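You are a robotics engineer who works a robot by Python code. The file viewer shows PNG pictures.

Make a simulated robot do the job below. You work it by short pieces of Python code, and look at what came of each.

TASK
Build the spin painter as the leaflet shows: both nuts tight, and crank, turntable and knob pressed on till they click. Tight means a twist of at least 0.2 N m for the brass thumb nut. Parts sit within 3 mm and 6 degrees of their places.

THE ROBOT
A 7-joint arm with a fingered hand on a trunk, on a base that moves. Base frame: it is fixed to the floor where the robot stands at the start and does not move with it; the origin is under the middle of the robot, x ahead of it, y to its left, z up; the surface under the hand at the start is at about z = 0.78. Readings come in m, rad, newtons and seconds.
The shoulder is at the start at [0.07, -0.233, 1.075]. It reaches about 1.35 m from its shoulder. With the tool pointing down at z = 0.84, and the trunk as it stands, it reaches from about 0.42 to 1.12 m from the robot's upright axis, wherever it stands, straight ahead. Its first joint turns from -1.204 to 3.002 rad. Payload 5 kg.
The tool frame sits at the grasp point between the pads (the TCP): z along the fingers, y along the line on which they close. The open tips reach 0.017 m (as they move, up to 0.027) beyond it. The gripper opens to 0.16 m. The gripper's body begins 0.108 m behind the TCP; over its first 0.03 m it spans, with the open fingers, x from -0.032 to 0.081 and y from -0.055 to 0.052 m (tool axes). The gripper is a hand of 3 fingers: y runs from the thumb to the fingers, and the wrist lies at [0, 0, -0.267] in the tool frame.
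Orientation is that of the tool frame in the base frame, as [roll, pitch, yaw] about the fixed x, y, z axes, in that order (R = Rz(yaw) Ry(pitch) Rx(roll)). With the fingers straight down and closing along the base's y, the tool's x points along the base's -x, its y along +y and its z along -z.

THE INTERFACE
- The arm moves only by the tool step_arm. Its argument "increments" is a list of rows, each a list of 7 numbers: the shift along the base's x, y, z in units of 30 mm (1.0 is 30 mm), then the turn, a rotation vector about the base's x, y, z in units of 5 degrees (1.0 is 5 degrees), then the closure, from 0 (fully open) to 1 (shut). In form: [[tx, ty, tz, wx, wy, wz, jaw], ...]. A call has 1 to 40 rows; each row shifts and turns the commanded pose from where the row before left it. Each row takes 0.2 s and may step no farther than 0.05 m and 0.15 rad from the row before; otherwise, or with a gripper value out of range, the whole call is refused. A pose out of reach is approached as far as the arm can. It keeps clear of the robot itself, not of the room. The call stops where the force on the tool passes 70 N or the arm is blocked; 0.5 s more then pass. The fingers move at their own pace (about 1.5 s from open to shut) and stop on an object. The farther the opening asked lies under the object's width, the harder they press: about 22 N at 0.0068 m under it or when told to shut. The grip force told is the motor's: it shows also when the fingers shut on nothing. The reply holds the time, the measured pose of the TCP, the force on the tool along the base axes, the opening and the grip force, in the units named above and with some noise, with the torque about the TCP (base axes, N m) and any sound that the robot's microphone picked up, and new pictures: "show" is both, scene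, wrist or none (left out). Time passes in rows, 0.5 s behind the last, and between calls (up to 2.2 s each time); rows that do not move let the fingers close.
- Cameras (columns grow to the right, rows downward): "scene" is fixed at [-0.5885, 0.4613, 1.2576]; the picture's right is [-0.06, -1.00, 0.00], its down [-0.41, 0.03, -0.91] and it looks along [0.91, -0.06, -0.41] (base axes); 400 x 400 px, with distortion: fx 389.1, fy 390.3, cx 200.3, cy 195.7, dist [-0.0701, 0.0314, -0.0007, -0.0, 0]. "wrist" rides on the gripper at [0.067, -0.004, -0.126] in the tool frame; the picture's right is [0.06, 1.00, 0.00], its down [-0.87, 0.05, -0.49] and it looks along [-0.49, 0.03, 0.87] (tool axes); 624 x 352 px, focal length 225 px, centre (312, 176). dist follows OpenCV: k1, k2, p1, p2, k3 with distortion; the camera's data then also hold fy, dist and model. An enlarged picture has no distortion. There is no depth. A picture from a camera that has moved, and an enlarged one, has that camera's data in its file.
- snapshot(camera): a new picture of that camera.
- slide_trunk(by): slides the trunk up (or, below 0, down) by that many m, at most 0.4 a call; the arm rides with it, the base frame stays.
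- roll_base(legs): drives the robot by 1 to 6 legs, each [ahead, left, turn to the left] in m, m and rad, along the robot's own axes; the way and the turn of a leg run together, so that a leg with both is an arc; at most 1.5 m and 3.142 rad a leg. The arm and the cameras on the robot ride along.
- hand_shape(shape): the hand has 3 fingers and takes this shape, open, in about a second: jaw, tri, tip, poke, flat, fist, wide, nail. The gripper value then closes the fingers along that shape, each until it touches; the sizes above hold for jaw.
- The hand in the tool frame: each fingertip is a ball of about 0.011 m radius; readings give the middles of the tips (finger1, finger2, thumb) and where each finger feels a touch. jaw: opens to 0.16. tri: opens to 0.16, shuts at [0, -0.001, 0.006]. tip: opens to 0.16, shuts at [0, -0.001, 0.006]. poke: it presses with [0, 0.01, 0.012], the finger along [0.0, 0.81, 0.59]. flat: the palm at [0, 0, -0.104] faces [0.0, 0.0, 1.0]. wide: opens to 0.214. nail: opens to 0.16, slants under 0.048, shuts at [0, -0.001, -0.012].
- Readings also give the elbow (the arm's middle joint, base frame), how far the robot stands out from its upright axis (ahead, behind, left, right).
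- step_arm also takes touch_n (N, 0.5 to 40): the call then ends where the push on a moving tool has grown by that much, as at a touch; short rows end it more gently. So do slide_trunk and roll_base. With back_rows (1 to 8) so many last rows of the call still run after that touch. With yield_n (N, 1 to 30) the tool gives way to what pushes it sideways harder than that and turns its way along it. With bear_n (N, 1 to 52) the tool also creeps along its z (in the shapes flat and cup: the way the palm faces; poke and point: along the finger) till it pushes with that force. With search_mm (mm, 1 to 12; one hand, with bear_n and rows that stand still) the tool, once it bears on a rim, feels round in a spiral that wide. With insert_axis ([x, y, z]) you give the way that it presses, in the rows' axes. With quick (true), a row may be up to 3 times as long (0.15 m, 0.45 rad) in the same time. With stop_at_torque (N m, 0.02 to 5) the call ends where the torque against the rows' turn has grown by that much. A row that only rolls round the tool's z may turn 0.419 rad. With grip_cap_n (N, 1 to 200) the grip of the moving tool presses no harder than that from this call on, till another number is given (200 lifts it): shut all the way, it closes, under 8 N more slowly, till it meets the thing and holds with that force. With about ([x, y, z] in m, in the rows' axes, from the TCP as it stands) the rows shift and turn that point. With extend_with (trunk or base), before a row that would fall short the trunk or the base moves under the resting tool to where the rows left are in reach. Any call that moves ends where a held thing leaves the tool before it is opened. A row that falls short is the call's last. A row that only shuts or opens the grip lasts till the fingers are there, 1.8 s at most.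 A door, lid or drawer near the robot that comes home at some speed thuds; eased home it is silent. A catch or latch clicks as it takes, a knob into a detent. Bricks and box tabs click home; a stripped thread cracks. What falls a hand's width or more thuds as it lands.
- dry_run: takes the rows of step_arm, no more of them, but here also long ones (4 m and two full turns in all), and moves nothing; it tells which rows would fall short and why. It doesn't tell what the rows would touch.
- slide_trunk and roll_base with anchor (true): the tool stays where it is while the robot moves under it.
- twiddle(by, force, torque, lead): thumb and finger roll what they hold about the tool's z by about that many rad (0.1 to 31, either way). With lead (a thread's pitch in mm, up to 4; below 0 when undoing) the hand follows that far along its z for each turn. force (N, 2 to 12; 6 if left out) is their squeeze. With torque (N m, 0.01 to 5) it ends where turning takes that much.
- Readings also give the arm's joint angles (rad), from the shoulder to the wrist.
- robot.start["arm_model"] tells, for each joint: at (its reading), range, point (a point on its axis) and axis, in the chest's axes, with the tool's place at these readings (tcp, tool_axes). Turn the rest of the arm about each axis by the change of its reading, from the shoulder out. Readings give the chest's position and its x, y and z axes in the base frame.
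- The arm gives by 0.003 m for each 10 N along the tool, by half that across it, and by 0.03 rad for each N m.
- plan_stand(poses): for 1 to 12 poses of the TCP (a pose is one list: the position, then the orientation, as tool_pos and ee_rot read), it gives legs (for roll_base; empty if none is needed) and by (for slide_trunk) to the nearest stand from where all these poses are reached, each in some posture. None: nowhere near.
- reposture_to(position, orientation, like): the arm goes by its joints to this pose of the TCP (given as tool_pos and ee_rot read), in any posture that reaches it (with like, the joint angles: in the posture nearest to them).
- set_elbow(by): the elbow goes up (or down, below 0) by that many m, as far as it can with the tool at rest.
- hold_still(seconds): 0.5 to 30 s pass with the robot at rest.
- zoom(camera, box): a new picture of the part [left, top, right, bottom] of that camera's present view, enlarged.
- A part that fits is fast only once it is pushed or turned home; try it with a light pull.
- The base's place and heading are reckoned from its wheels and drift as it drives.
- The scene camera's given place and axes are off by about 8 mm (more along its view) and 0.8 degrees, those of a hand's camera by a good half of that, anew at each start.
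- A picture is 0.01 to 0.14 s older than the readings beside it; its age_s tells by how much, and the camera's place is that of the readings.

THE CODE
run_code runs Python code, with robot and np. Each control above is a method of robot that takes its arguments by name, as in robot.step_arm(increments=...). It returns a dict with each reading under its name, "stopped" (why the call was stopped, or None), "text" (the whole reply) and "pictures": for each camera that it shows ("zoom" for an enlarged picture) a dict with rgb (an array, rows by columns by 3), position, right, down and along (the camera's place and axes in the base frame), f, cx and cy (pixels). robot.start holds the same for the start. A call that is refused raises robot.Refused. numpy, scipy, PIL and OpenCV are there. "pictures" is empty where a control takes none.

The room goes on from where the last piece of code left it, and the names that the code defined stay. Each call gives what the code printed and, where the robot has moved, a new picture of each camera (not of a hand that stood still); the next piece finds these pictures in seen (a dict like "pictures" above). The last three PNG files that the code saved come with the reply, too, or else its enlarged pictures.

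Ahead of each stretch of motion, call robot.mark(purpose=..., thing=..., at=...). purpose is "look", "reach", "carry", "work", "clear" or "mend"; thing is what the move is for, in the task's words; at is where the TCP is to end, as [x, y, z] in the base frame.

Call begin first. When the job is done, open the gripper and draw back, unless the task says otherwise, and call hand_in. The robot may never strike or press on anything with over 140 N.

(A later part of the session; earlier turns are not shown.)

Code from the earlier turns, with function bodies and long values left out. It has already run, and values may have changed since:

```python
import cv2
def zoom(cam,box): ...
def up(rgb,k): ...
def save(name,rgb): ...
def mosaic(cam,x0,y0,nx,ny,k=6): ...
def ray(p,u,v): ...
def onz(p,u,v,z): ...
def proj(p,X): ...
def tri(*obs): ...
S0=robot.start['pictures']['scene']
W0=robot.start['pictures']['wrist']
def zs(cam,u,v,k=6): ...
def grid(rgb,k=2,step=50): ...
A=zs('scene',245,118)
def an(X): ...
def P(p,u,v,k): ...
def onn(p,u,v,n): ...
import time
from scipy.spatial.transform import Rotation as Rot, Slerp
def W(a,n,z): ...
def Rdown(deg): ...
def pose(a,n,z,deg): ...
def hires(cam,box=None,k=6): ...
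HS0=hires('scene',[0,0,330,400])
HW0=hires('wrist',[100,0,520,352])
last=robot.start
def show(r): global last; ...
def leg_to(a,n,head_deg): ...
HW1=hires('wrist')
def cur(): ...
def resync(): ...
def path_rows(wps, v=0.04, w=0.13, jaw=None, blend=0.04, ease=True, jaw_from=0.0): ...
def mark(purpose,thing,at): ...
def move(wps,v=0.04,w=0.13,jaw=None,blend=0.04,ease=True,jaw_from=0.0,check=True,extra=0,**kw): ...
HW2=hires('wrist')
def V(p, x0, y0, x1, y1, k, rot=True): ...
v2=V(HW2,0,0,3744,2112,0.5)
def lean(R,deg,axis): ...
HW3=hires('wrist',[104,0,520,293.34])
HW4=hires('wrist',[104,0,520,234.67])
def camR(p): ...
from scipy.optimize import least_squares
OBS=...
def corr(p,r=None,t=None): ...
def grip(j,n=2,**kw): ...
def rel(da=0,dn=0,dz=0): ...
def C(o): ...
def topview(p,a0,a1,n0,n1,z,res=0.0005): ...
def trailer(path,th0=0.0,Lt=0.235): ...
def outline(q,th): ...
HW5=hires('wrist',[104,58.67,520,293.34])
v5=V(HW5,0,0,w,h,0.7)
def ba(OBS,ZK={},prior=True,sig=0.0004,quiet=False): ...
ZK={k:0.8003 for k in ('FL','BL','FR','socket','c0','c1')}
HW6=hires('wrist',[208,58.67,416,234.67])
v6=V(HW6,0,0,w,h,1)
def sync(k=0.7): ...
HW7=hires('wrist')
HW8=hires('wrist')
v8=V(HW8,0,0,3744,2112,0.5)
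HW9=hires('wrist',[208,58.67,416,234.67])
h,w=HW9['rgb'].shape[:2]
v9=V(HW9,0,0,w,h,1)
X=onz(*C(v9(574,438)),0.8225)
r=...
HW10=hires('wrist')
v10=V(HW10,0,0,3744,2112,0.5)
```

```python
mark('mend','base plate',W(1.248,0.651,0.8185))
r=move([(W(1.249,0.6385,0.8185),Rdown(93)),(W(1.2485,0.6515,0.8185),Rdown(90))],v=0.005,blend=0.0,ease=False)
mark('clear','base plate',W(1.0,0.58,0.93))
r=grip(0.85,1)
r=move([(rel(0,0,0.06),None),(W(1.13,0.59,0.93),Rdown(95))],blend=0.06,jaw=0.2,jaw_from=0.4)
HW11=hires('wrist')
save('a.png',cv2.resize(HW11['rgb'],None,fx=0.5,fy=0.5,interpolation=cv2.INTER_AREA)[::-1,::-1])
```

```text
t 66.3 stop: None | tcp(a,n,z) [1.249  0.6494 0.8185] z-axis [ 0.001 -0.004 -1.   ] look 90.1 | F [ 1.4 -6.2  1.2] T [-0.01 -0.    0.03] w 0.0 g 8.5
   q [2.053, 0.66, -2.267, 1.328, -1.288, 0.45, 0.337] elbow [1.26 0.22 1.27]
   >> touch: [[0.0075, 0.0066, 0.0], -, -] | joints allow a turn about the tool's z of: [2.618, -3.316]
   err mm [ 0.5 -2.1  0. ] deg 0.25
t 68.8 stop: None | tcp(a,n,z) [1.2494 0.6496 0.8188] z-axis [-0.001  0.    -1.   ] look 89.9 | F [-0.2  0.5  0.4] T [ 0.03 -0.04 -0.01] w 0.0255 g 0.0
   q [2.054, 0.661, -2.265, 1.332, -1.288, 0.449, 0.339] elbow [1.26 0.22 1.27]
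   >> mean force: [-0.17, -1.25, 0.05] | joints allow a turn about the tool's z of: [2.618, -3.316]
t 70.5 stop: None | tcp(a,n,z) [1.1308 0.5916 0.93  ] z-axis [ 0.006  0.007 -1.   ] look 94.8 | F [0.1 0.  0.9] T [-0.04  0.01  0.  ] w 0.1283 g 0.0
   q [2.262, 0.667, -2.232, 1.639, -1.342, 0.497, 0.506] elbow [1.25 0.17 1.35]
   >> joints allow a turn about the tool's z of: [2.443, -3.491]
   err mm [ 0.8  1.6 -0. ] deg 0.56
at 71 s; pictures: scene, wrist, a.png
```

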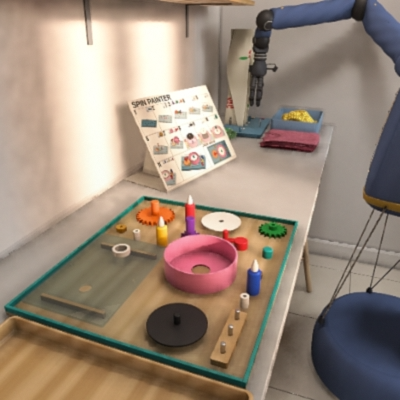

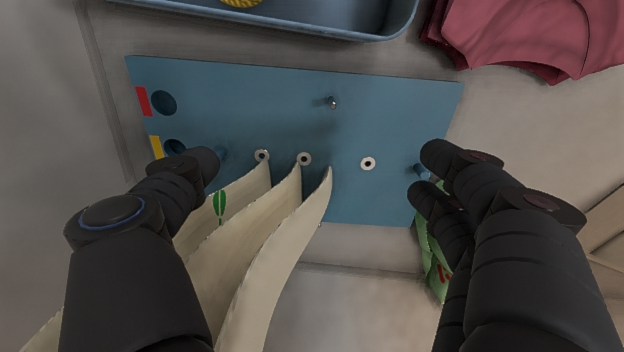

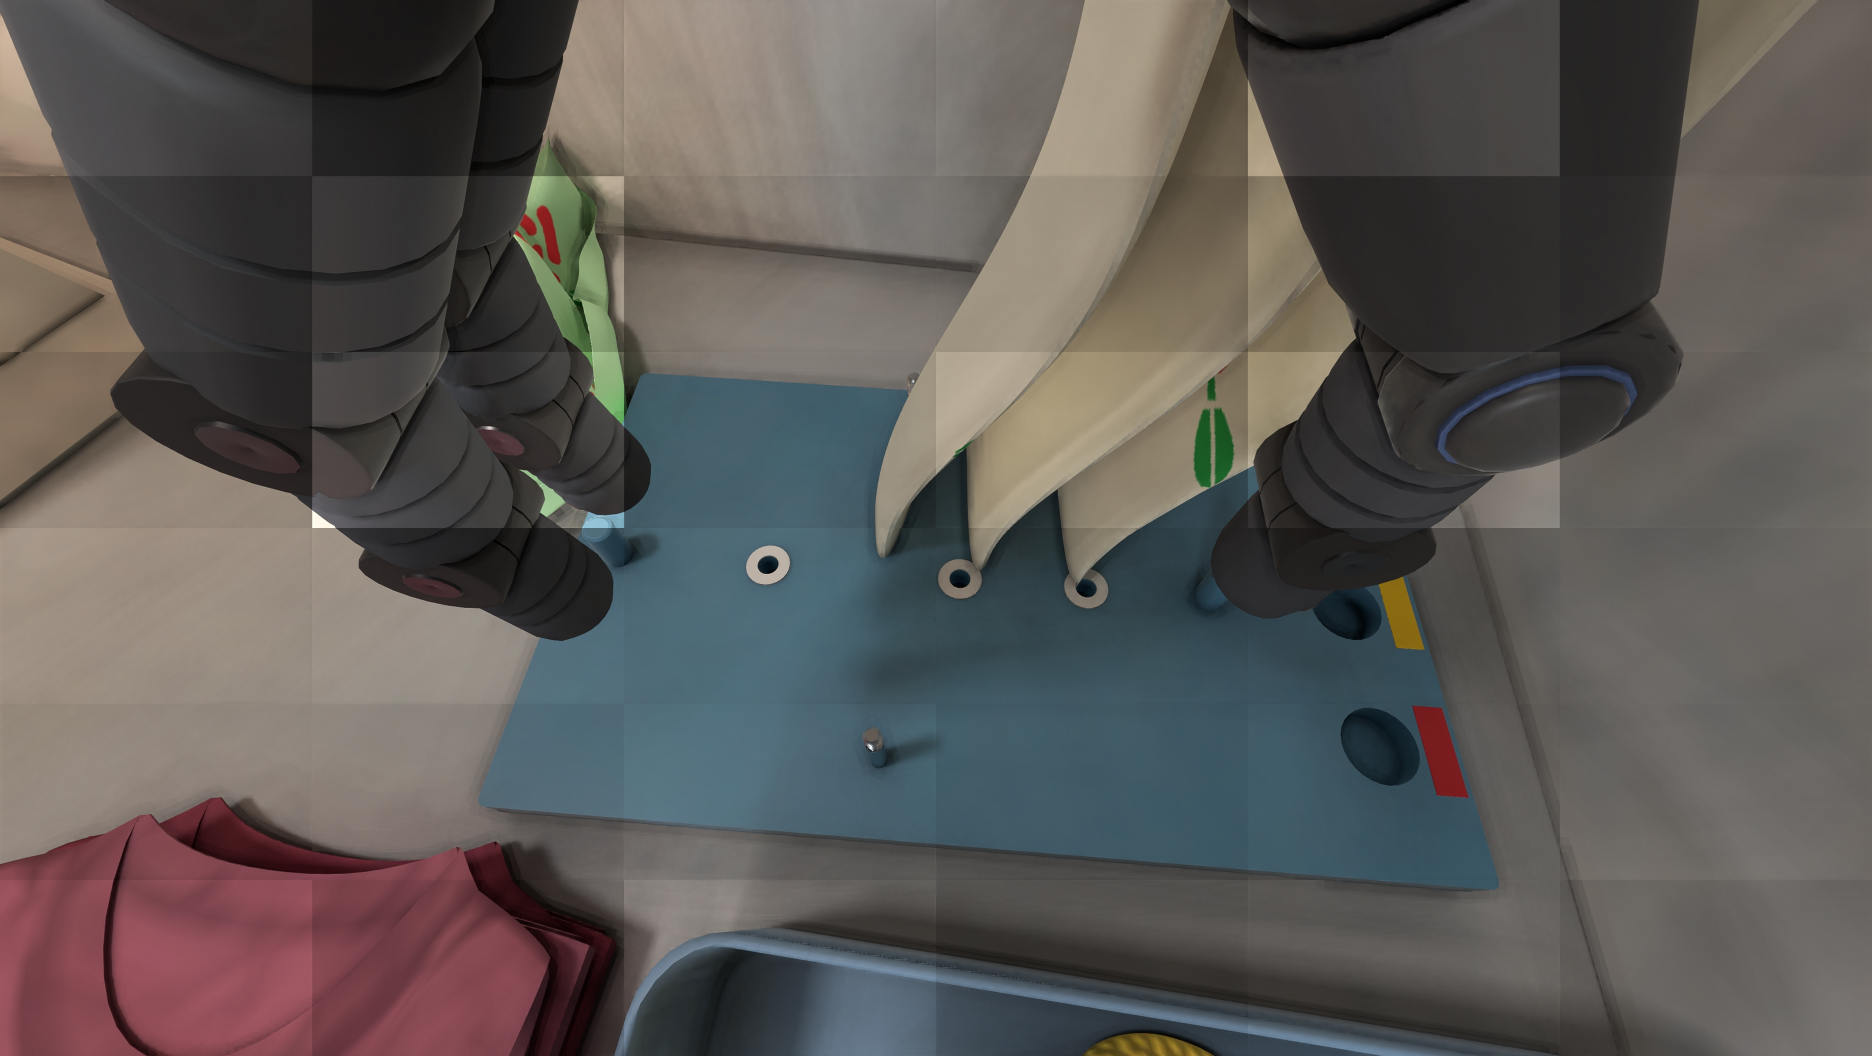

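```python
v11=V(HW11,0,0,3744,2112,0.5)
for n,q,z in [('s1',(768,565),.8005),('s2',(960,579),.8005),('s3',(1087,588),.8005),('studT',(872,736),.837),('stud2T',(912,378),.837),('red',(1380,746),.8003),('FL',(478,806),.8003),('FR',(1501,889),.8003),('BL',(641,374),.8003),('boxrim',(1000,960),.858)]:
    print(n,an(onz(*C(v11(*q)),z)))
for ps in ([pose(1.30,0.70,0.85,60),pose(1.12,0.63,0.82,90),pose(-0.25,0.3,0.82,120),pose(-0.19,0.59,0.80,180),pose(0.11,0.3,0.81,120)],
           [pose(1.20,0.64,0.83,90),pose(-0.25,0.3,0.82,120),pose(0.1,0.6,0.81,120)]):
    print(robot.plan_stand(poses=ps)['text'])
AM=robot.start['arm_model']; q0=np.array(AM['at']);PT=np.array(AM['point']);AX=np.array(AM['axis']);RG=np.array(AM['range'])
TA=np.array(AM['tool_axes']).T
def fk(q):
    R=np.eye(3);t=np.zeros(3);pts=[];axs=[]
    for i in range(7):
        p=R@PT[i]+t;ax=R@AX[i];pts.append(p);axs.append(ax)
        Ri=Rot.from_rotvec(ax/np.linalg.norm(ax)*(q[i]-q0[i])).as_matrix()
        R=Ri@R;t=Ri@(t-p)+p
    return R@np.array(AM['tcp'])+t,R@TA,np.array(pts),np.array(axs)
p,R,pts,_=fk(np.array(last['joint angles']));Cx=np.array(last['chest axes']).T
print(Cx@p+last['chest position'],last['tool_pos'],Cx@pts[3]+last['chest position'],last['elbow'])
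print(np.linalg.norm(PT[3]-PT[1]),np.linalg.norm(PT[5]-PT[3]),np.linalg.norm(PT[5]-PT[4]))
save('a.png',np.zeros((8,8,3),np.uint8))
```

```text
s1 [1.0605 0.6375 0.8005]
s2 [1.1394 0.643  0.8005]
s3 [1.1909 0.6467 0.8005]
studT [1.1198 0.5683 0.837 ]
stud2T [1.1086 0.7143 0.837 ]
red [1.2982 0.5995 0.8003]
FL [0.9873 0.5335 0.8003]
FR [1.3295 0.5579 0.8003]
BL [0.9719 0.7294 0.8003]
boxrim [1.1624 0.5167 0.858 ]
legs: [[0.075, 0.15, 0.0], [0.0, 0.0, 1.047]]
by: 0.0
legs: [[0.0, 0.15, 0.0], [0.0, 0.0, 1.047]]
by: 0.0
[1.2725 0.0668 0.934 ] [1.2743, 0.0694, 0.93] [ 1.2131 -0.3637  1.3469] [1.2065, -0.3617, 1.3486]
0.5627654662468193 0.4461461419759225 0.09419623134711921
at 71 s; pictures: scene, wrist, a.png
```

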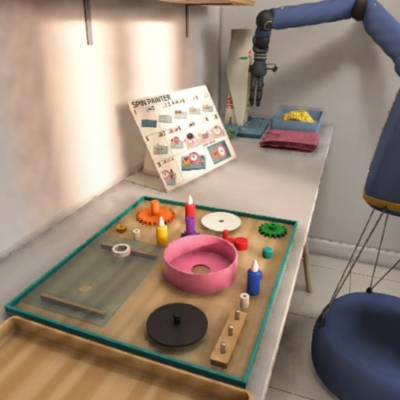

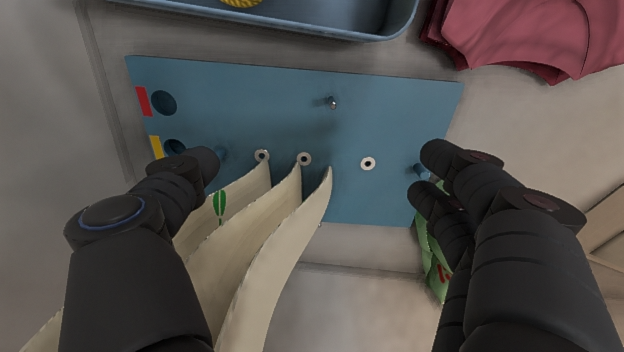

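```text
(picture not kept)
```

```python
def chest(a,n,head,z=1.074):
    return W(a,n,z),Rot.from_euler('z',np.radians(head-24.5)).as_matrix()
def ik(pt,Rt,ch,qi):
    c,Cm=ch; pt=Cm.T@(pt-c);Rt=Cm.T@Rt.as_matrix();mid=RG.mean(1);half=(RG[:,1]-RG[:,0])/2
    def res(q):
        p,R,_,_=fk(q)
        return np.r_[(p-pt)*300,Rot.from_matrix(R@Rt.T).as_rotvec()*100,0.5*((q-mid)/half)**3,0.1*(q-qi)]
    s=least_squares(res,np.clip(qi,RG[:,0]+1e-3,RG[:,1]-1e-3),bounds=(RG[:,0],RG[:,1]),max_nfev=40)
    p,R,pts,_=fk(s.x)
    return s.x,np.linalg.norm(p-pt),pts@Cm.T+c
way=[(1.29,0.71,0.85,60),(1.19,0.645,0.83,90),(1.1,0.6,0.93,90),(0.85,0.47,0.93,90),(0.65,0.44,0.93,100),(0.45,0.44,0.93,110),(0.25,0.44,0.93,120),(0.1,0.3,0.81,120),(0.1,0.61,0.82,120),(-0.19,0.59,0.80,180),(-0.29,0.3,0.82,130)]
for st in [(0.42,-0.15,120),(0.45,-0.17,135),(0.48,-0.13,135),(0.40,-0.10,110)]:
    print('stand',st);q=np.array(last['joint angles'])
    for w_ in way:
        q,e,pts=ik(W(*w_[:3]),Rdown(w_[3]),chest(*st),q)
        print('  ',w_,q.round(2),'err',round(e*1000,1),'elbow',an(pts[3]).round(2))
save('a.png',np.zeros((8,8,3),np.uint8))
```

```text
stand (0.42, -0.15, 120)
   (1.29, 0.71, 0.85, 60) [-0.28  1.98 -0.66  0.8  -1.09  0.93  0.43] err 0.1 elbow [1.   0.36 1.26]
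   (1.19, 0.645, 0.83, 90) [ 0.09  2.15 -0.95  1.37 -0.84  0.72  0.28] err 0.0 elbow [1.01 0.26 1.36]
   (1.1, 0.6, 0.93, 90) [ 0.25  2.31 -0.88  1.61 -0.99  0.69  0.35] err 0.0 elbow [1.   0.19 1.43]
   (0.85, 0.47, 0.93, 90) [ 0.51  2.35 -0.67  2.24 -1.13  0.51  0.85] err 0.0 elbow [1.03 0.09 1.42]
   (0.65, 0.44, 0.93, 100) [ 0.24  2.26 -0.14  2.45 -1.1   0.52  1.22] err 0.0 elbow [0.99 0.2  1.43]
   (0.45, 0.44, 0.93, 110) [-0.34  2.31  0.56  2.41 -1.07  0.52  1.48] err 0.0 elbow [0.86 0.36 1.44]
   (0.25, 0.44, 0.93, 120) [-0.72  2.56  0.96  2.19 -1.1   0.52  1.52] err 0.0 elbow [0.67 0.46 1.43]
   (0.1, 0.3, 0.81, 120) [-1.15  2.57  1.32  2.29 -1.12  0.22  1.75] err 70.2 elbow [0.6  0.55 1.27]
   (0.1, 0.61, 0.82, 120) [-1.15  2.57  1.16  1.76 -1.22  0.29  1.19] err 39.0 elbow [0.6  0.55 1.26]
   (-0.19, 0.59, 0.8, 180) [-1.15  2.57  1.13  1.8  -0.79  0.21  0.27] err 209.0 elbow [0.6  0.56 1.26]
   (-0.29, 0.3, 0.82, 130) [-1.15  2.57  1.25  2.08 -0.69  0.16  1.44] err 302.6 elbow [0.6  0.55 1.26]
stand (0.45, -0.17, 135)
   (1.29, 0.71, 0.85, 60) [ 0.29  2.04 -1.46  0.89 -0.81  1.02  0.63] err 0.0 elbow [0.98 0.37 1.29]
   (1.19, 0.645, 0.83, 90) [ 0.42  2.24 -1.45  1.38 -0.74  0.75  0.31] err 0.0 elbow [0.99 0.28 1.37]
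   (1.1, 0.6, 0.93, 90) [ 0.5   2.43 -1.28  1.61 -0.96  0.7   0.33] err 0.0 elbow [0.98 0.19 1.43]
   (0.85, 0.47, 0.93, 90) [ 0.78  2.52 -0.99  2.24 -1.19  0.5   0.8 ] err 0.0 elbow [1.03 0.09 1.4 ]
   (0.65, 0.44, 0.93, 100) [ 0.61  2.35 -0.56  2.48 -1.16  0.52  1.18] err 0.0 elbow [1.   0.2  1.41]
   (0.45, 0.44, 0.93, 110) [ 0.03  2.25  0.12  2.46 -1.09  0.52  1.48] err 0.0 elbow [0.86 0.37 1.43]
   (0.25, 0.44, 0.93, 120) [-0.51  2.39  0.67  2.25 -1.09  0.51  1.55] err 0.0 elbow [0.66 0.47 1.43]
   (0.1, 0.3, 0.81, 120) [-1.15  2.57  1.28  2.23 -1.3   0.24  1.9 ] err 4.7 elbow [0.44 0.56 1.27]
   (0.1, 0.61, 0.82, 120) [-0.93  2.54  0.73  1.72 -1.07  0.45  1.27] err 0.0 elbow [0.5  0.53 1.34]
   (-0.19, 0.59, 0.8, 180) [-1.15  2.57  1.06  1.58 -0.98  0.29  0.27] err 108.6 elbow [0.44 0.56 1.26]
   (-0.29, 0.3, 0.82, 130) [-1.15  2.57  1.2   1.9  -0.84  0.21  1.51] err 194.4 elbow [0.44 0.56 1.26]
stand (0.48, -0.13, 135)
   (1.29, 0.71, 0.85, 60) [ 0.5   2.12 -1.43  1.06 -1.02  0.81  0.53] err 0.0 elbow [1.04 0.35 1.31]
   (1.19, 0.645, 0.83, 90) [ 0.52  2.31 -1.46  1.52 -0.8   0.66  0.32] err 0.0 elbow [1.03 0.27 1.38]
   (1.1, 0.6, 0.93, 90) [ 0.59  2.48 -1.27  1.74 -1.01  0.63  0.36] err 0.0 elbow [1.02 0.19 1.43]
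   (0.85, 0.47, 0.93, 90) [ 0.84  2.53 -0.94  2.35 -1.23  0.5   0.88] err 0.0 elbow [1.07 0.1  1.39]
   (0.65, 0.44, 0.93, 100) [ 0.41  2.57 -0.56  2.51 -0.83  0.57  1.27] err 16.8 elbow [0.94 0.2  1.51]
   (0.45, 0.44, 0.93, 110) [-0.01  2.4   0.13  2.51 -0.89  0.53  1.63] err 1.3 elbow [0.84 0.38 1.49]
   (0.25, 0.44, 0.93, 120) [-0.57  2.43  0.78  2.28 -1.08  0.51  1.66] err 0.0 elbow [0.66 0.51 1.43]
   (0.1, 0.3, 0.81, 120) [-1.15  2.57  1.29  2.25 -1.23  0.24  1.94] err 27.5 elbow [0.47 0.6  1.27]
   (0.1, 0.61, 0.82, 120) [-0.96  2.57  0.82  1.75 -1.1   0.43  1.34] err 0.0 elbow [0.51 0.57 1.33]
   (-0.19, 0.59, 0.8, 180) [-1.15  2.57  1.08  1.63 -0.94  0.27  0.33] err 125.8 elbow [0.47 0.6  1.26]
   (-0.29, 0.3, 0.82, 130) [-1.15  2.57  1.21  1.93 -0.8   0.19  1.54] err 223.1 elbow [0.47 0.6  1.26]
stand (0.4, -0.1, 110)
   (1.29, 0.71, 0.85, 60) [ 2.26  1.29 -2.57  0.57 -1.47  0.37  0.1 ] err 53.7 elbow [1.04 0.37 1.16]
   (1.19, 0.645, 0.83, 90) [ 2.39  1.4  -2.57  0.91 -1.47  0.23 -0.19] err 124.6 elbow [1.08 0.33 1.14]
   (1.1, 0.6, 0.93, 90) [ 2.53  1.39 -2.57  1.16 -1.47  0.19  0.06] err 222.5 elbow [1.08 0.32 1.16]
   (0.85, 0.47, 0.93, 90) [ 2.79  1.16 -2.57  2.39 -1.47  0.37  1.36] err 194.7 elbow [1.03 0.32 1.29]
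   (0.65, 0.44, 0.93, 100) [ 2.95  1.18 -2.57  2.49 -1.47  0.52  1.27] err 3.7 elbow [1.05 0.29 1.3 ]
   (0.45, 0.44, 0.93, 110) [ 2.47  0.84 -2.09  2.44 -1.25  0.51  1.53] err 0.0 elbow [0.88 0.43 1.38]
   (0.25, 0.44, 0.93, 120) [ 2.33  0.45 -1.99  2.21 -1.11  0.51  1.56] err 0.0 elbow [0.67 0.48 1.42]
   (0.1, 0.3, 0.81, 120) [ 2.12  0.07 -1.89  2.17 -1.03  0.31  1.93] err 0.0 elbow [0.43 0.5  1.36]
   (0.1, 0.61, 0.82, 120) [ 2.08  0.2  -2.11  1.67 -1.1   0.45  1.27] err 0.0 elbow [0.5  0.54 1.33]
   (-0.19, 0.59, 0.8, 180) [ 1.94 -0.37 -2.21  0.91 -1.13  0.74  0.11] err 0.0 elbow [0.22 0.42 1.24]
   (-0.29, 0.3, 0.82, 130) [ 1.81 -0.4  -1.63  1.2  -1.41  0.25  1.28] err 30.3 elbow [0.19 0.41 1.19]
at 71 s; pictures: a.png
```

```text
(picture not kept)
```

```python
sync()
mark('reach','axle pin',W(0.88,0.46,0.97))
r=move([(W(0.88,0.46,0.97),Rdown(85))])
HW12=hires('wrist',[104,117.34,520,352])
save('a.png',cv2.resize(HW12['rgb'],None,fx=0.7,fy=0.7,interpolation=cv2.INTER_AREA)[::-1,::-1])
save('b.png',np.hstack([topview(corr(HW5),0.75,1.05,0.6,0.9,0.81,0.0004),topview(corr(HW12),0.75,1.05,0.6,0.9,0.81,0.0004)]))
im=seen['scene']['rgb'].copy()
print([ (a,n,proj(S0,W(a,n,0))[0].round()) for a in (-0.3,0,0.3) for n in (-0.3,-0.5)])
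```

```text
t 72.9 stop: None | tcp(a,n,z) [0.8785 0.4595 0.969 ] z-axis [ 0.001 -0.001 -1.   ] look 85.2 | F [0.2 0.3 0.5] T [-0.   -0.01 -0.01] w 0.1285 g 0.1
   q [2.358, 0.572, -2.007, 2.108, -1.258, 0.562, 1.3] elbow [1.2  0.17 1.41]
   >> joints allow a turn about the tool's z of: [1.745, -4.363]
   err mm [-1.5 -0.5 -1. ] deg 0.22
[(-0.3, -0.3, array([533., 784.])), (-0.3, -0.5, array([766., 978.])), (0, -0.3, array([468., 553.])), (0, -0.5, array([572., 600.])), (0.3, -0.3, array([445., 444.])), (0.3, -0.5, array([518., 467.]))]
at 73 s; pictures: scene, wrist, a.png, b.png
```

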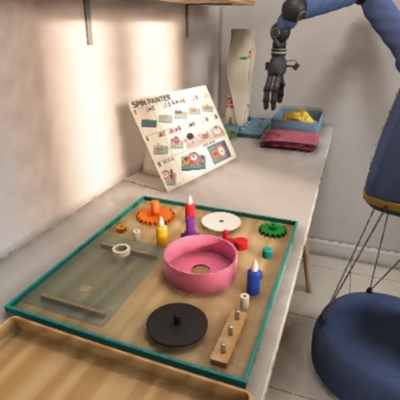

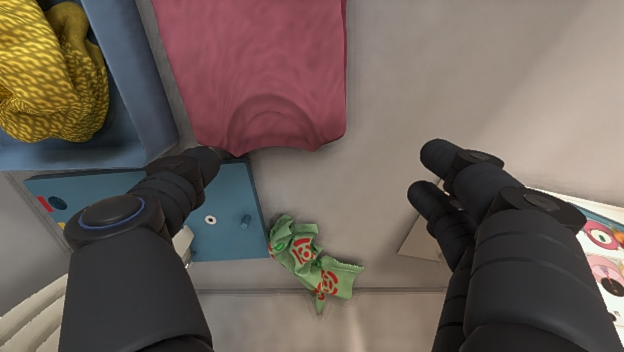

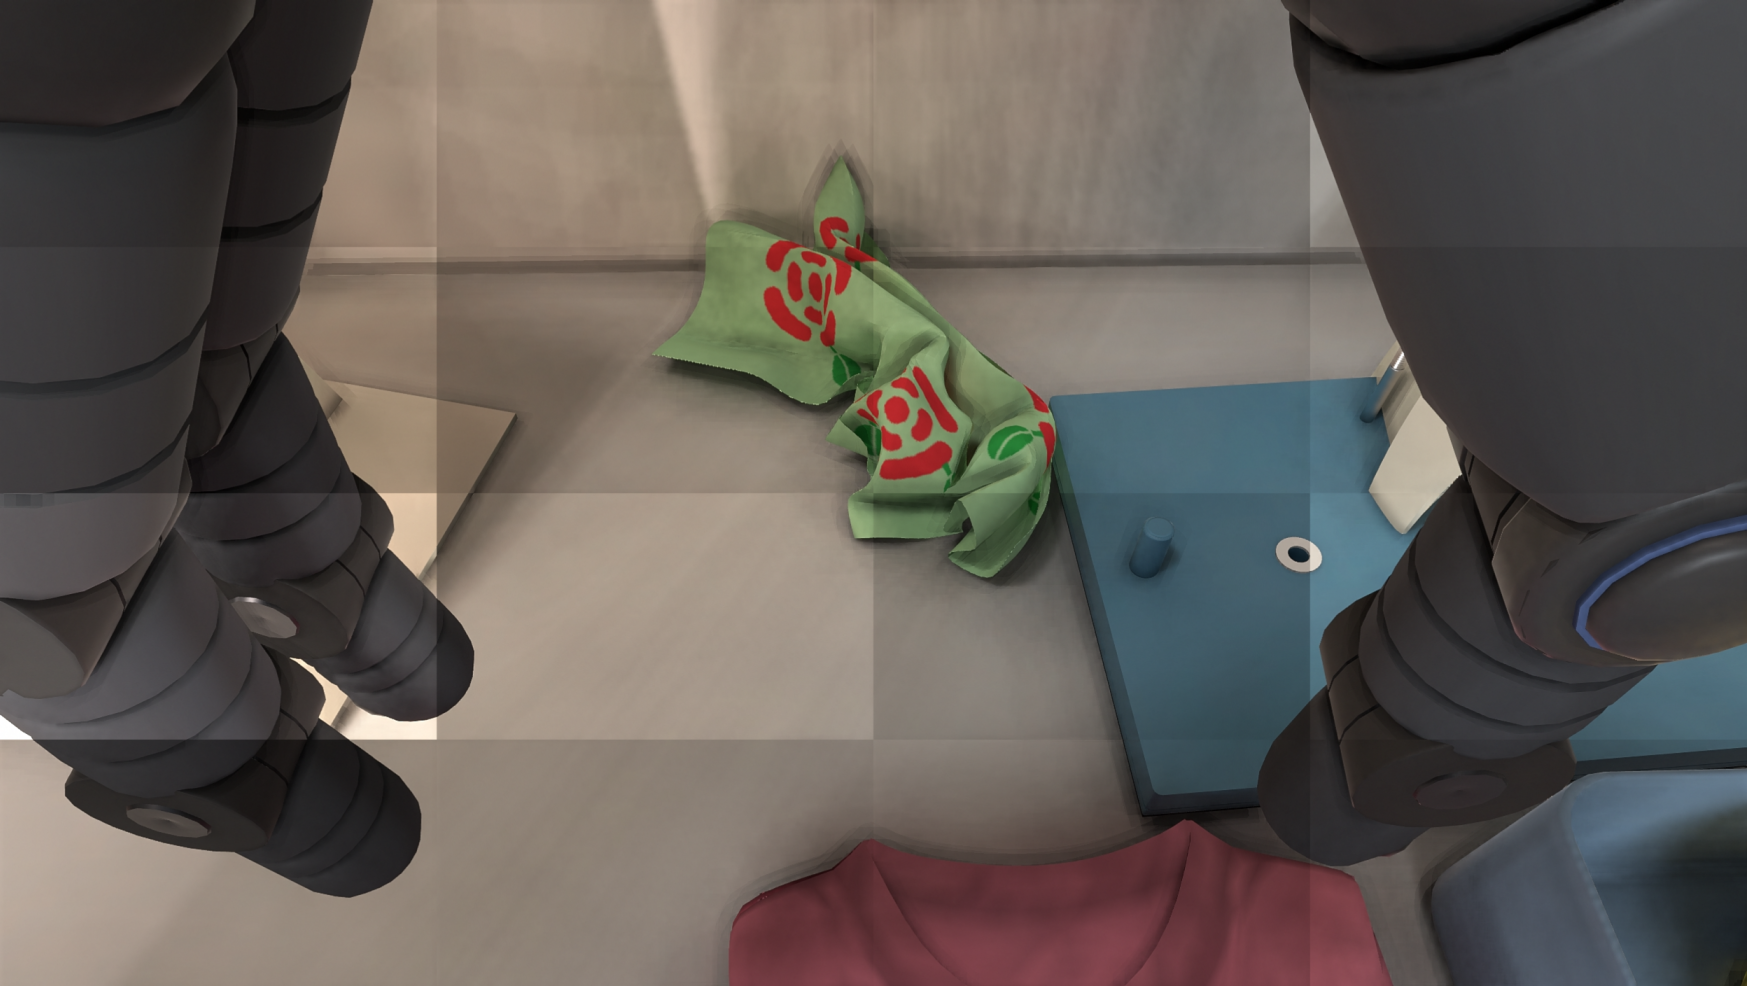

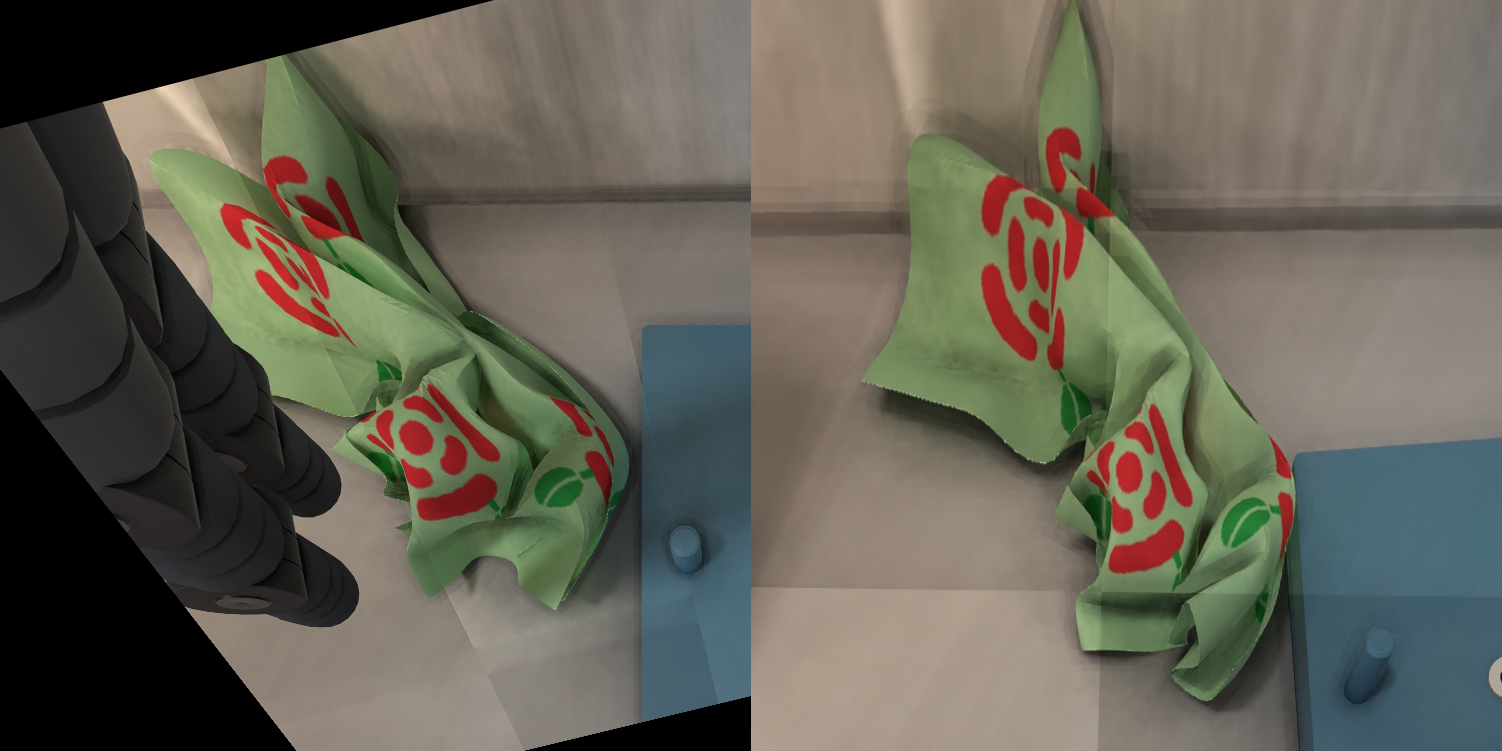

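```python
def drive(a,n,head):
    r=show(robot.roll_base(legs=[leg_to(a,n,head)])); resync()
    x,y,th=r['robot x, y, heading'];print('   base',an([x,y,0])[:2],round(np.degrees(th)+24.5,1)); return r
mark('reach','axle pin',W(-0.22,0.30,0.83))
r=drive(0.04,-0.19,112)
HT1=hires('wrist')
save('a.png',cv2.resize(HT1['rgb'],None,fx=0.5,fy=0.5,interpolation=cv2.INTER_AREA)[::-1,::-1])
```

```text
t 76.2 stop: None | tcp(a,n,z) [-0.0766  0.4302  0.9703] z-axis [-0.003 -0.001 -1.   ] look 122.6 | F [-0.6 -0.5  0. ] T [ 0.01 -0.   -0.04] w 0.1285 g 0.0
   q [2.36, 0.576, -2.009, 2.108, -1.258, 0.564, 1.297] elbow [0.35 0.4  1.41]
   base [ 0.0409 -0.1925] 112.4
at 76 s; pictures: scene, wrist, a.png
```

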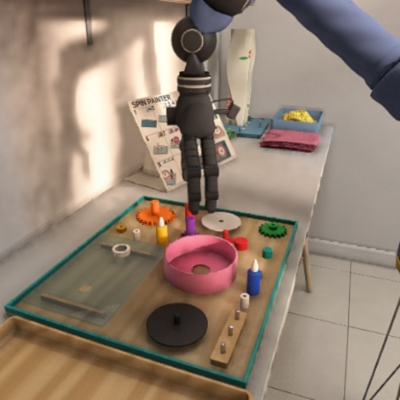

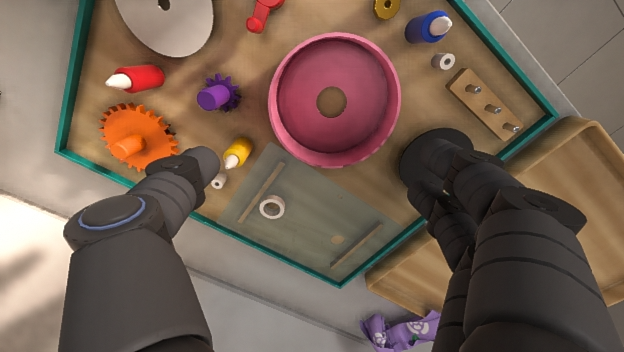

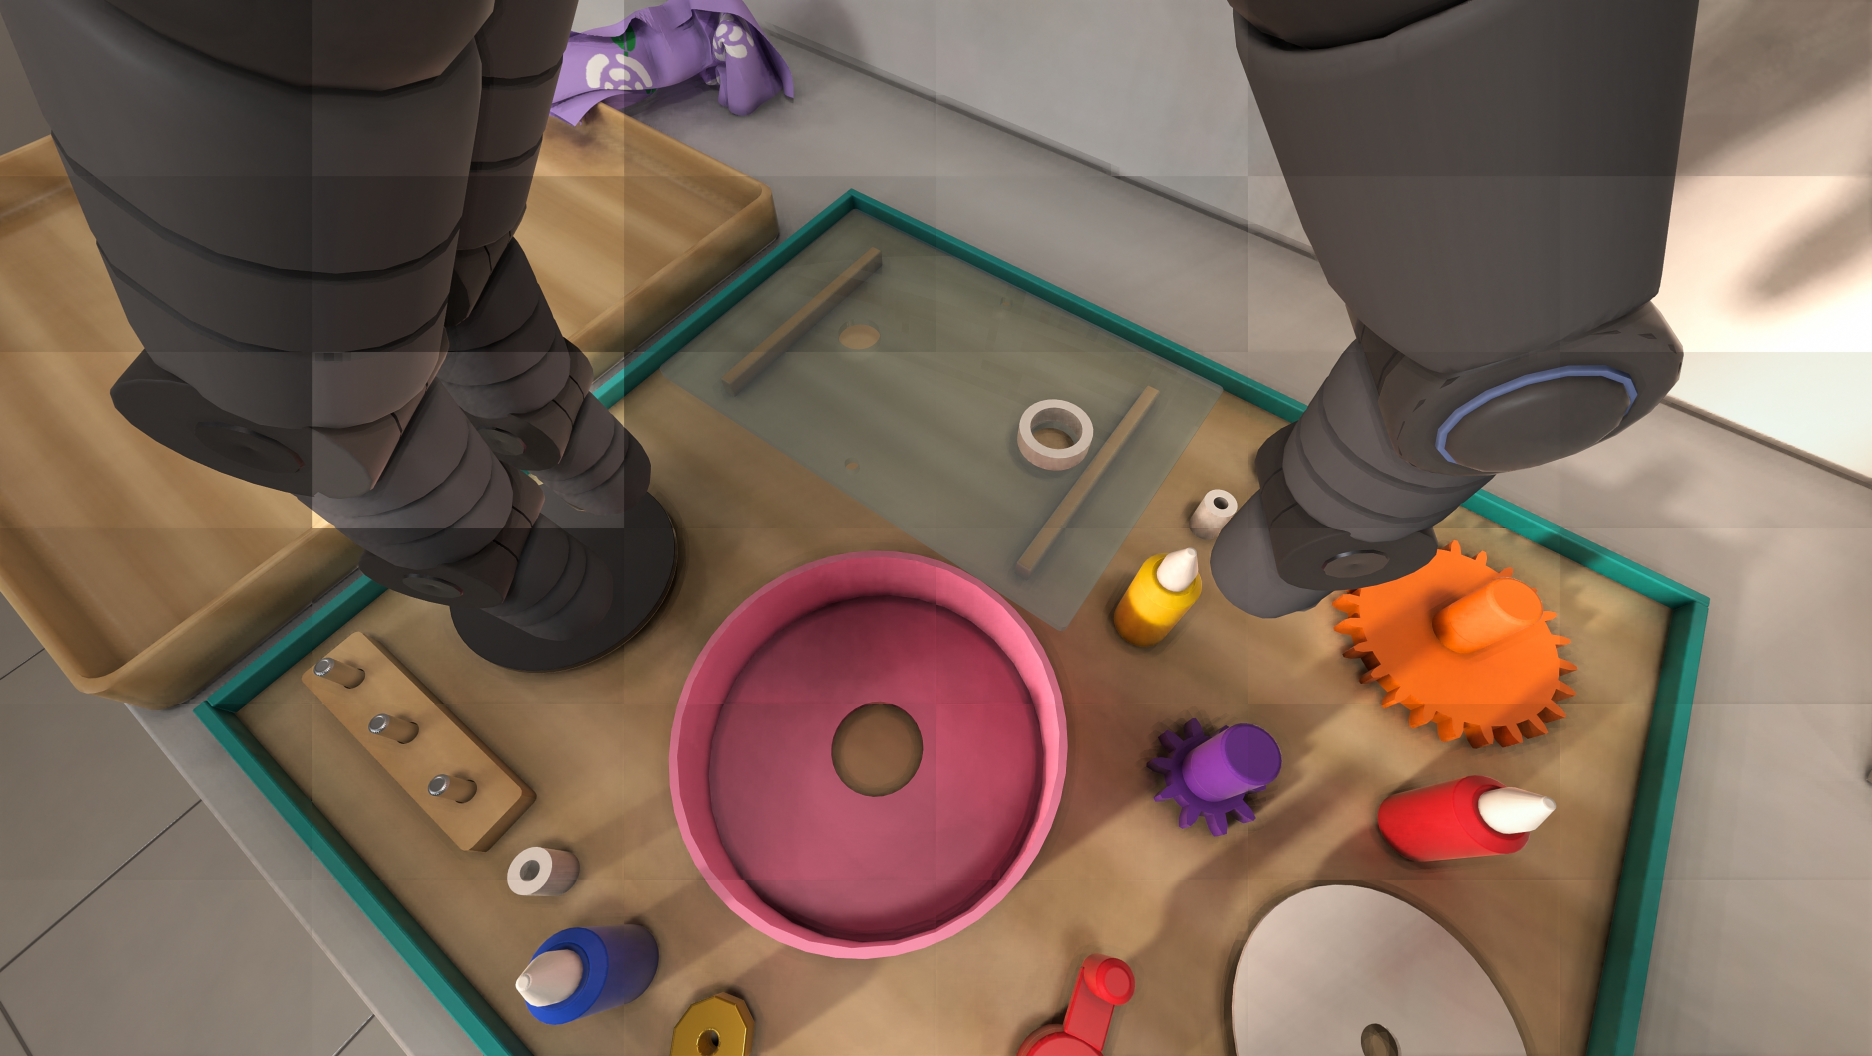

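```python
save('a.png',HS0['rgb'][1130:2380,0:1860])
```

```text
at 76 s; pictures: a.png
```

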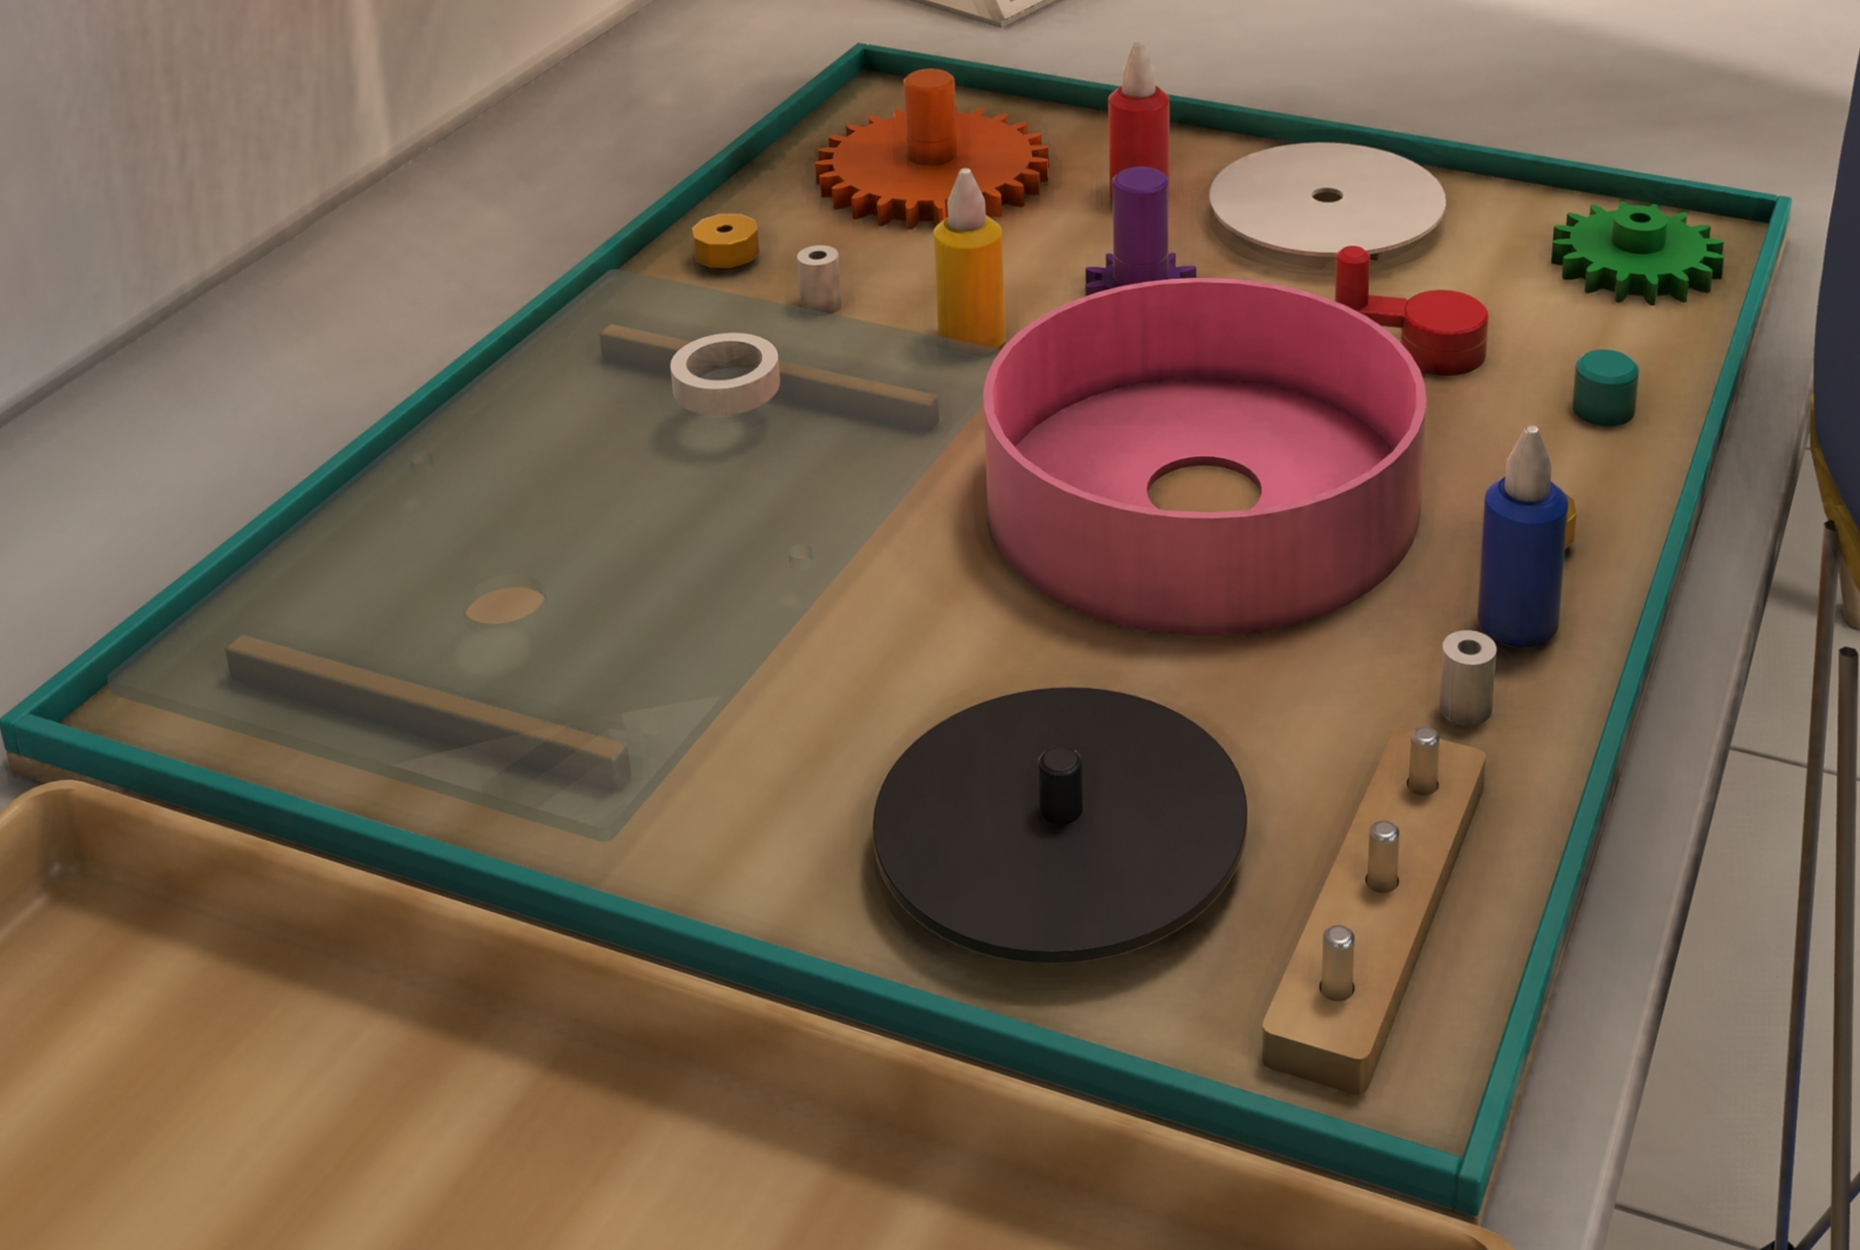

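```python
vs=V(HS0,0,1130,1860,2380,1,rot=False); vt=V(HT1,0,0,3744,2112,0.5); v1c=V(HW1,2280,0,3744,1320,1)
HS0['stand']='scene';W0['stand']=HW0['stand']=0;HT1['stand']=2
for p in (HW1,HW2,HW3,HW4,HW5,HW6,HW7,HW8,HW9,HW10,HW11,HW12): p['stand']=1
OBS.update({
 'pinA':[vs(1425,736),vt(437,784)],'pinB':[vs(1384,829),vt(378,723)],'pinC':[vs(1339,934),vt(323,666)],
 'sp1':[vs(1469,647),vt(529.5,871)],'sp2':[vs(817.5,255),vt(1220,502),v1c(746,404)],
 'blueT':[vs(1532,429),vt(523,984)],'yelT':[vs(965,171),vt(1189,553),v1c(562,549)],'redT':[vs(1138,45),vt(1549,803),v1c(1047,511)],
 'purT':[vs(1140,179),vt(1251,754),v1c(784,697)],'oraT':[vs(929,78),vt(1513,602),v1c(1077,283)],
 'collar':[vs(725,357),vt(1056,426),v1c(441,478)],'crankK':[vs(1353,253),vt(1112,983),v1c(742,1054)],
 'disc':[vs(1327,194),v1c(1154,833)],'crank':[vs(1446,310),v1c(805,1192)],
 'trBR':[vs(860,43),vt(1710,600),v1c(1381,96)],'trFL':[vs(1476,1189),vt(194,708)],'trBL':[vs(0,722),vt(852,189)],
 'bowlH':[vs(1204,488),vt(877,749),v1c(409,1083)],'rackFL':[vs(1366,1062),vt(301,678)],'rackBL':[vs(1260,1031),vt(360,629)],
 'batt':[vs(936,401),vt(1028,574),v1c(523,694)]})
del OBS['batt']
OBS['c1']+= [v8(487,692),v11(884,557)]
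OBS['c2']=[v2(917,407),v8(620,689),v11(979,570)];ZK['c2']=0.8003
OBS['c0']+=[v6(1151,747)]
OBS['s1b']=[v5(1159,742),v6(1070,657)];ZK['s1b']=0.8005
h,w=HW12['rgb'].shape[:2]; v12=V(HW12,0,0,w,h,0.7)
OBS['s1c']=[v11(768,565),v12(1298,554)];ZK['s1c']=0.8005
OBS['BLc']=[v11(641,374),v12(1047,396)];ZK['BLc']=0.8003
vA=V(A,0,0,400,400,3,rot=False);A['stand']='scene'
OBS['socket'].append(vA(414,753));OBS['c0'].append(vA(468,751));OBS['studT'].append(vA(736,597));OBS['FL'].append(vA(688,863))
BASEXY={0:np.zeros(3),1:W(0.6,-0.1,0),2:W(0.04,-0.19,0)}
def camfix(p,wr,wt,sr,st,dr):
    if p['stand']=='scene': return corr(p,sr,st)
    q=corr(p,wr,wt); d=dr.get(p['stand'])
    if d is not None:
        Rz=Rot.from_euler('z',d[2]).as_matrix(); c=BASEXY[p['stand']]
        q['position']=Rz@(q['position']-c)+c+np.r_[d[:2],0]
        for k in ('right','down','along'): q[k]=Rz@q[k]
    return q
def BA(OBS,ZK,ref,show_names=None):
    names=list(OBS); pics={}
    for n in names:
        for p,u,v in OBS[n]: pics[id(p)]=p
    pid=list(pics); stands=sorted({p['stand'] for p in pics.values() if p['stand'] not in ('scene',ref)})
    X0=np.array([tri(*OBS[n])[0] for n in names]); nS=len(stands);nP=len(pid); o1=12+3*nS;o2=o1+6*nP
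    def unpack(x):
        dr={s:x[12+3*i:15+3*i] for i,s in enumerate(stands)}; cams={}
        for i,k in enumerate(pid):
            q=camfix({a:b for a,b in pics[k].items() if a!='rgb'},x[0:3],x[3:6],x[6:9],x[9:12],dr)
            if pics[k]['stand']!='scene': q=corr(q,x[o1+6*i:o1+6*i+3],x[o1+6*i+3:o1+6*i+6])
            cams[k]=q
        return dr,cams
    def res(x):
        dr,cams=unpack(x)
        out=[x[:3]/np.radians(0.4),x[3:6]/0.004,x[6:9]/np.radians(0.8),x[9:12]/0.012,(x[12:o1].reshape(-1,3)/[0.01,0.01,0.01]).ravel(),(x[o1:o2].reshape(-1,6)/([0.001]*3+[0.0006]*3)).ravel()]
        for i,n in enumerate(names):
            X=x[o2+3*i:o2+3*i+3]
            if n in ZK: out.append([(X[2]-ZK[n])/0.0007])
            for p,u,v in OBS[n]: out.append((proj(cams[id(p)],X)[0]-[u,v])/2.5)
        return np.concatenate(out)
    s=least_squares(res,np.r_[np.zeros(o2),X0.ravel()],x_scale=0.001,loss='soft_l1',max_nfev=15);x=s.x
    sd=np.sqrt(np.diag(np.linalg.inv(s.jac.T@s.jac)))
    print('wrist rot',np.degrees(x[:3]).round(2),np.degrees(sd[:3]).round(2),'t',(x[3:6]*1000).round(1),(sd[3:6]*1000).round(1),'rms',np.sqrt(np.mean(s.fun**2)).round(2))
    print('scene rot',np.degrees(x[6:9]).round(2),'t',(x[9:12]*1000).round(1)); dr,cams=unpack(x)
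    for k,d in dr.items(): print('drift',k,(d*1000).round(1))
    print('picture fixes mm',[round(float(np.linalg.norm(x[o1+6*i+3:o1+6*i+6])*1000),1) for i in range(nP)])
    PTS={n:x[o2+3*i:o2+3*i+3] for i,n in enumerate(names)}
    for i,n in enumerate(names):
        if show_names is None or n in show_names: print(n,an(PTS[n]),(sd[o2+3*i:o2+3*i+3]*1000).round(1),[round(float(np.linalg.norm(proj(cams[id(p)],PTS[n])[0]-[u,v])),1) for p,u,v in OBS[n]])
    return x,PTS,dr
t0=time.time();xb,PTS,dr=BA(OBS,ZK,2);print(time.time()-t0)
save('a.png',np.zeros((8,8,3),np.uint8))
```

```text
wrist rot [-0.05 -0.16 -0.04] [0.17 0.13 0.11] t [-1.9 -1.8  1.8] [1.  1.4 0.9] rms 1.7
scene rot [ 0.25 -0.15 -0.08] t [ 2.4 -0.  -5. ]
drift 1 [ 0.5 -0.2  2.3]
picture fixes mm [1.2, 2.1, 3.6, 0.0, 1.6, 1.6, 0.1, 0.3, 0.5, 0.0, 4.9, 0.1]
FL [1.0025 0.5894 0.7978] [7.1 6.1 1.1] [1.1, 20.5, 0.6, 8.2]
BL [0.9992 0.7811 0.8069] [9.1 7.4 8.5] [15.9, 1.2]
FR [1.3466 0.5873 0.8001] [7.8 7.4 0.7] [10.2, 4.0]
socket [1.0862 0.6882 0.7977] [7.1 6.2 1.2] [1.1, 5.5, 1.3, 0.7, 6.8]
studT [1.1424 0.6134 0.8347] [7.2 6.3 1.1] [1.9, 8.1, 0.8, 2.1, 6.4]
stud2T [1.1466 0.7654 0.8325] [8.6 6.4 2.7] [3.2, 6.9, 7.4]
postT [1.0221 0.6882 0.8214] [7.1 6.1 1.2] [3.9, 1.3, 1.1]
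c0 [1.097  0.6757 0.7978] [7.1 6.2 1.1] [0.0, 3.3, 0.3, 4.8, 2.4, 1.2, 7.8]
c1 [1.1034 0.6519 0.7996] [7.1 6.2 0.8] [2.2, 0.9, 8.0, 3.7, 5.2, 1.7, 3.3]
pinA [-0.2221  0.2991  0.8141] [6.1 5.  5.5] [1.3, 0.8]
pinB [-0.2619  0.2991  0.8147] [6.3 5.  5.6] [1.1, 1.0]
pinC [-0.302   0.299   0.8153] [6.5 5.  5.6] [0.1, 0.5]
sp1 [-0.1711  0.2993  0.8069] [5.9 5.  5.6] [2.9, 0.9]
sp2 [-0.0292  0.6044  0.8069] [5.9 5.5 5.3] [2.1, 2.2, 0.8]
blueT [-0.1251  0.2938  0.8573] [5.8 5.  5.1] [3.6, 1.6]
yelT [-0.0312  0.5358  0.8578] [5.8 5.2 4.8] [1.1, 0.4, 1.1]
redT [0.1036 0.521  0.8573] [6.3 5.  4.7] [3.6, 1.2, 0.9]
purT [0.0241 0.4871 0.8372] [5.9 5.  5. ] [1.5, 1.0, 1.2]
oraT [0.0907 0.6145 0.8292] [6.5 5.3 5. ] [2.1, 1.6, 4.2]
collar [-0.1174  0.5923  0.8131] [5.7 5.7 5.4] [3.2, 3.5, 1.2]
crankK [0.0201 0.3969 0.8232] [5.7 4.9 5.2] [2.4, 1.6, 1.4]
disc [0.11   0.4376 0.7947] [6.2 5.1 5.8] [4.9, 1.6]
crank [0.0264 0.363  0.8001] [5.9 5.1 5.8] [5.2, 0.6]
trBR [0.1844 0.7029 0.7936] [7.3 5.5 5.3] [1.7, 0.6, 4.4]
trFL [-0.3472  0.2504  0.7969] [6.9 5.  5.8] [1.3, 1.8]
trBL [-0.3461  0.6988  0.7969] [6.  7.4 6.1] [2.6, 5.6]
bowlH [-0.0966  0.4135  0.7872] [5.6 5.  5.7] [1.8, 0.5, 2.4]
rackFL [-0.3219  0.2851  0.7973] [6.6 5.  5.8] [0.5, 0.8]
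rackBL [-0.3221  0.3132  0.7971] [6.5 5.1 5.8] [1.7, 0.9]
c2 [1.1441 0.6518 0.7999] [7.1 6.3 0.7] [1.3, 2.3, 6.0]
s1b [1.0821 0.6783 0.8123] [ 9.   7.3 14.9] [4.6, 2.6]
s1c [1.0556 0.6403 0.8006] [7.1 6.2 0.6] [1.3, 0.4]
BLc [0.9653 0.7334 0.8003] [7.1 6.2 0.6] [1.8, 0.4]
5.8476715087890625
at 76 s; pictures: a.png
```

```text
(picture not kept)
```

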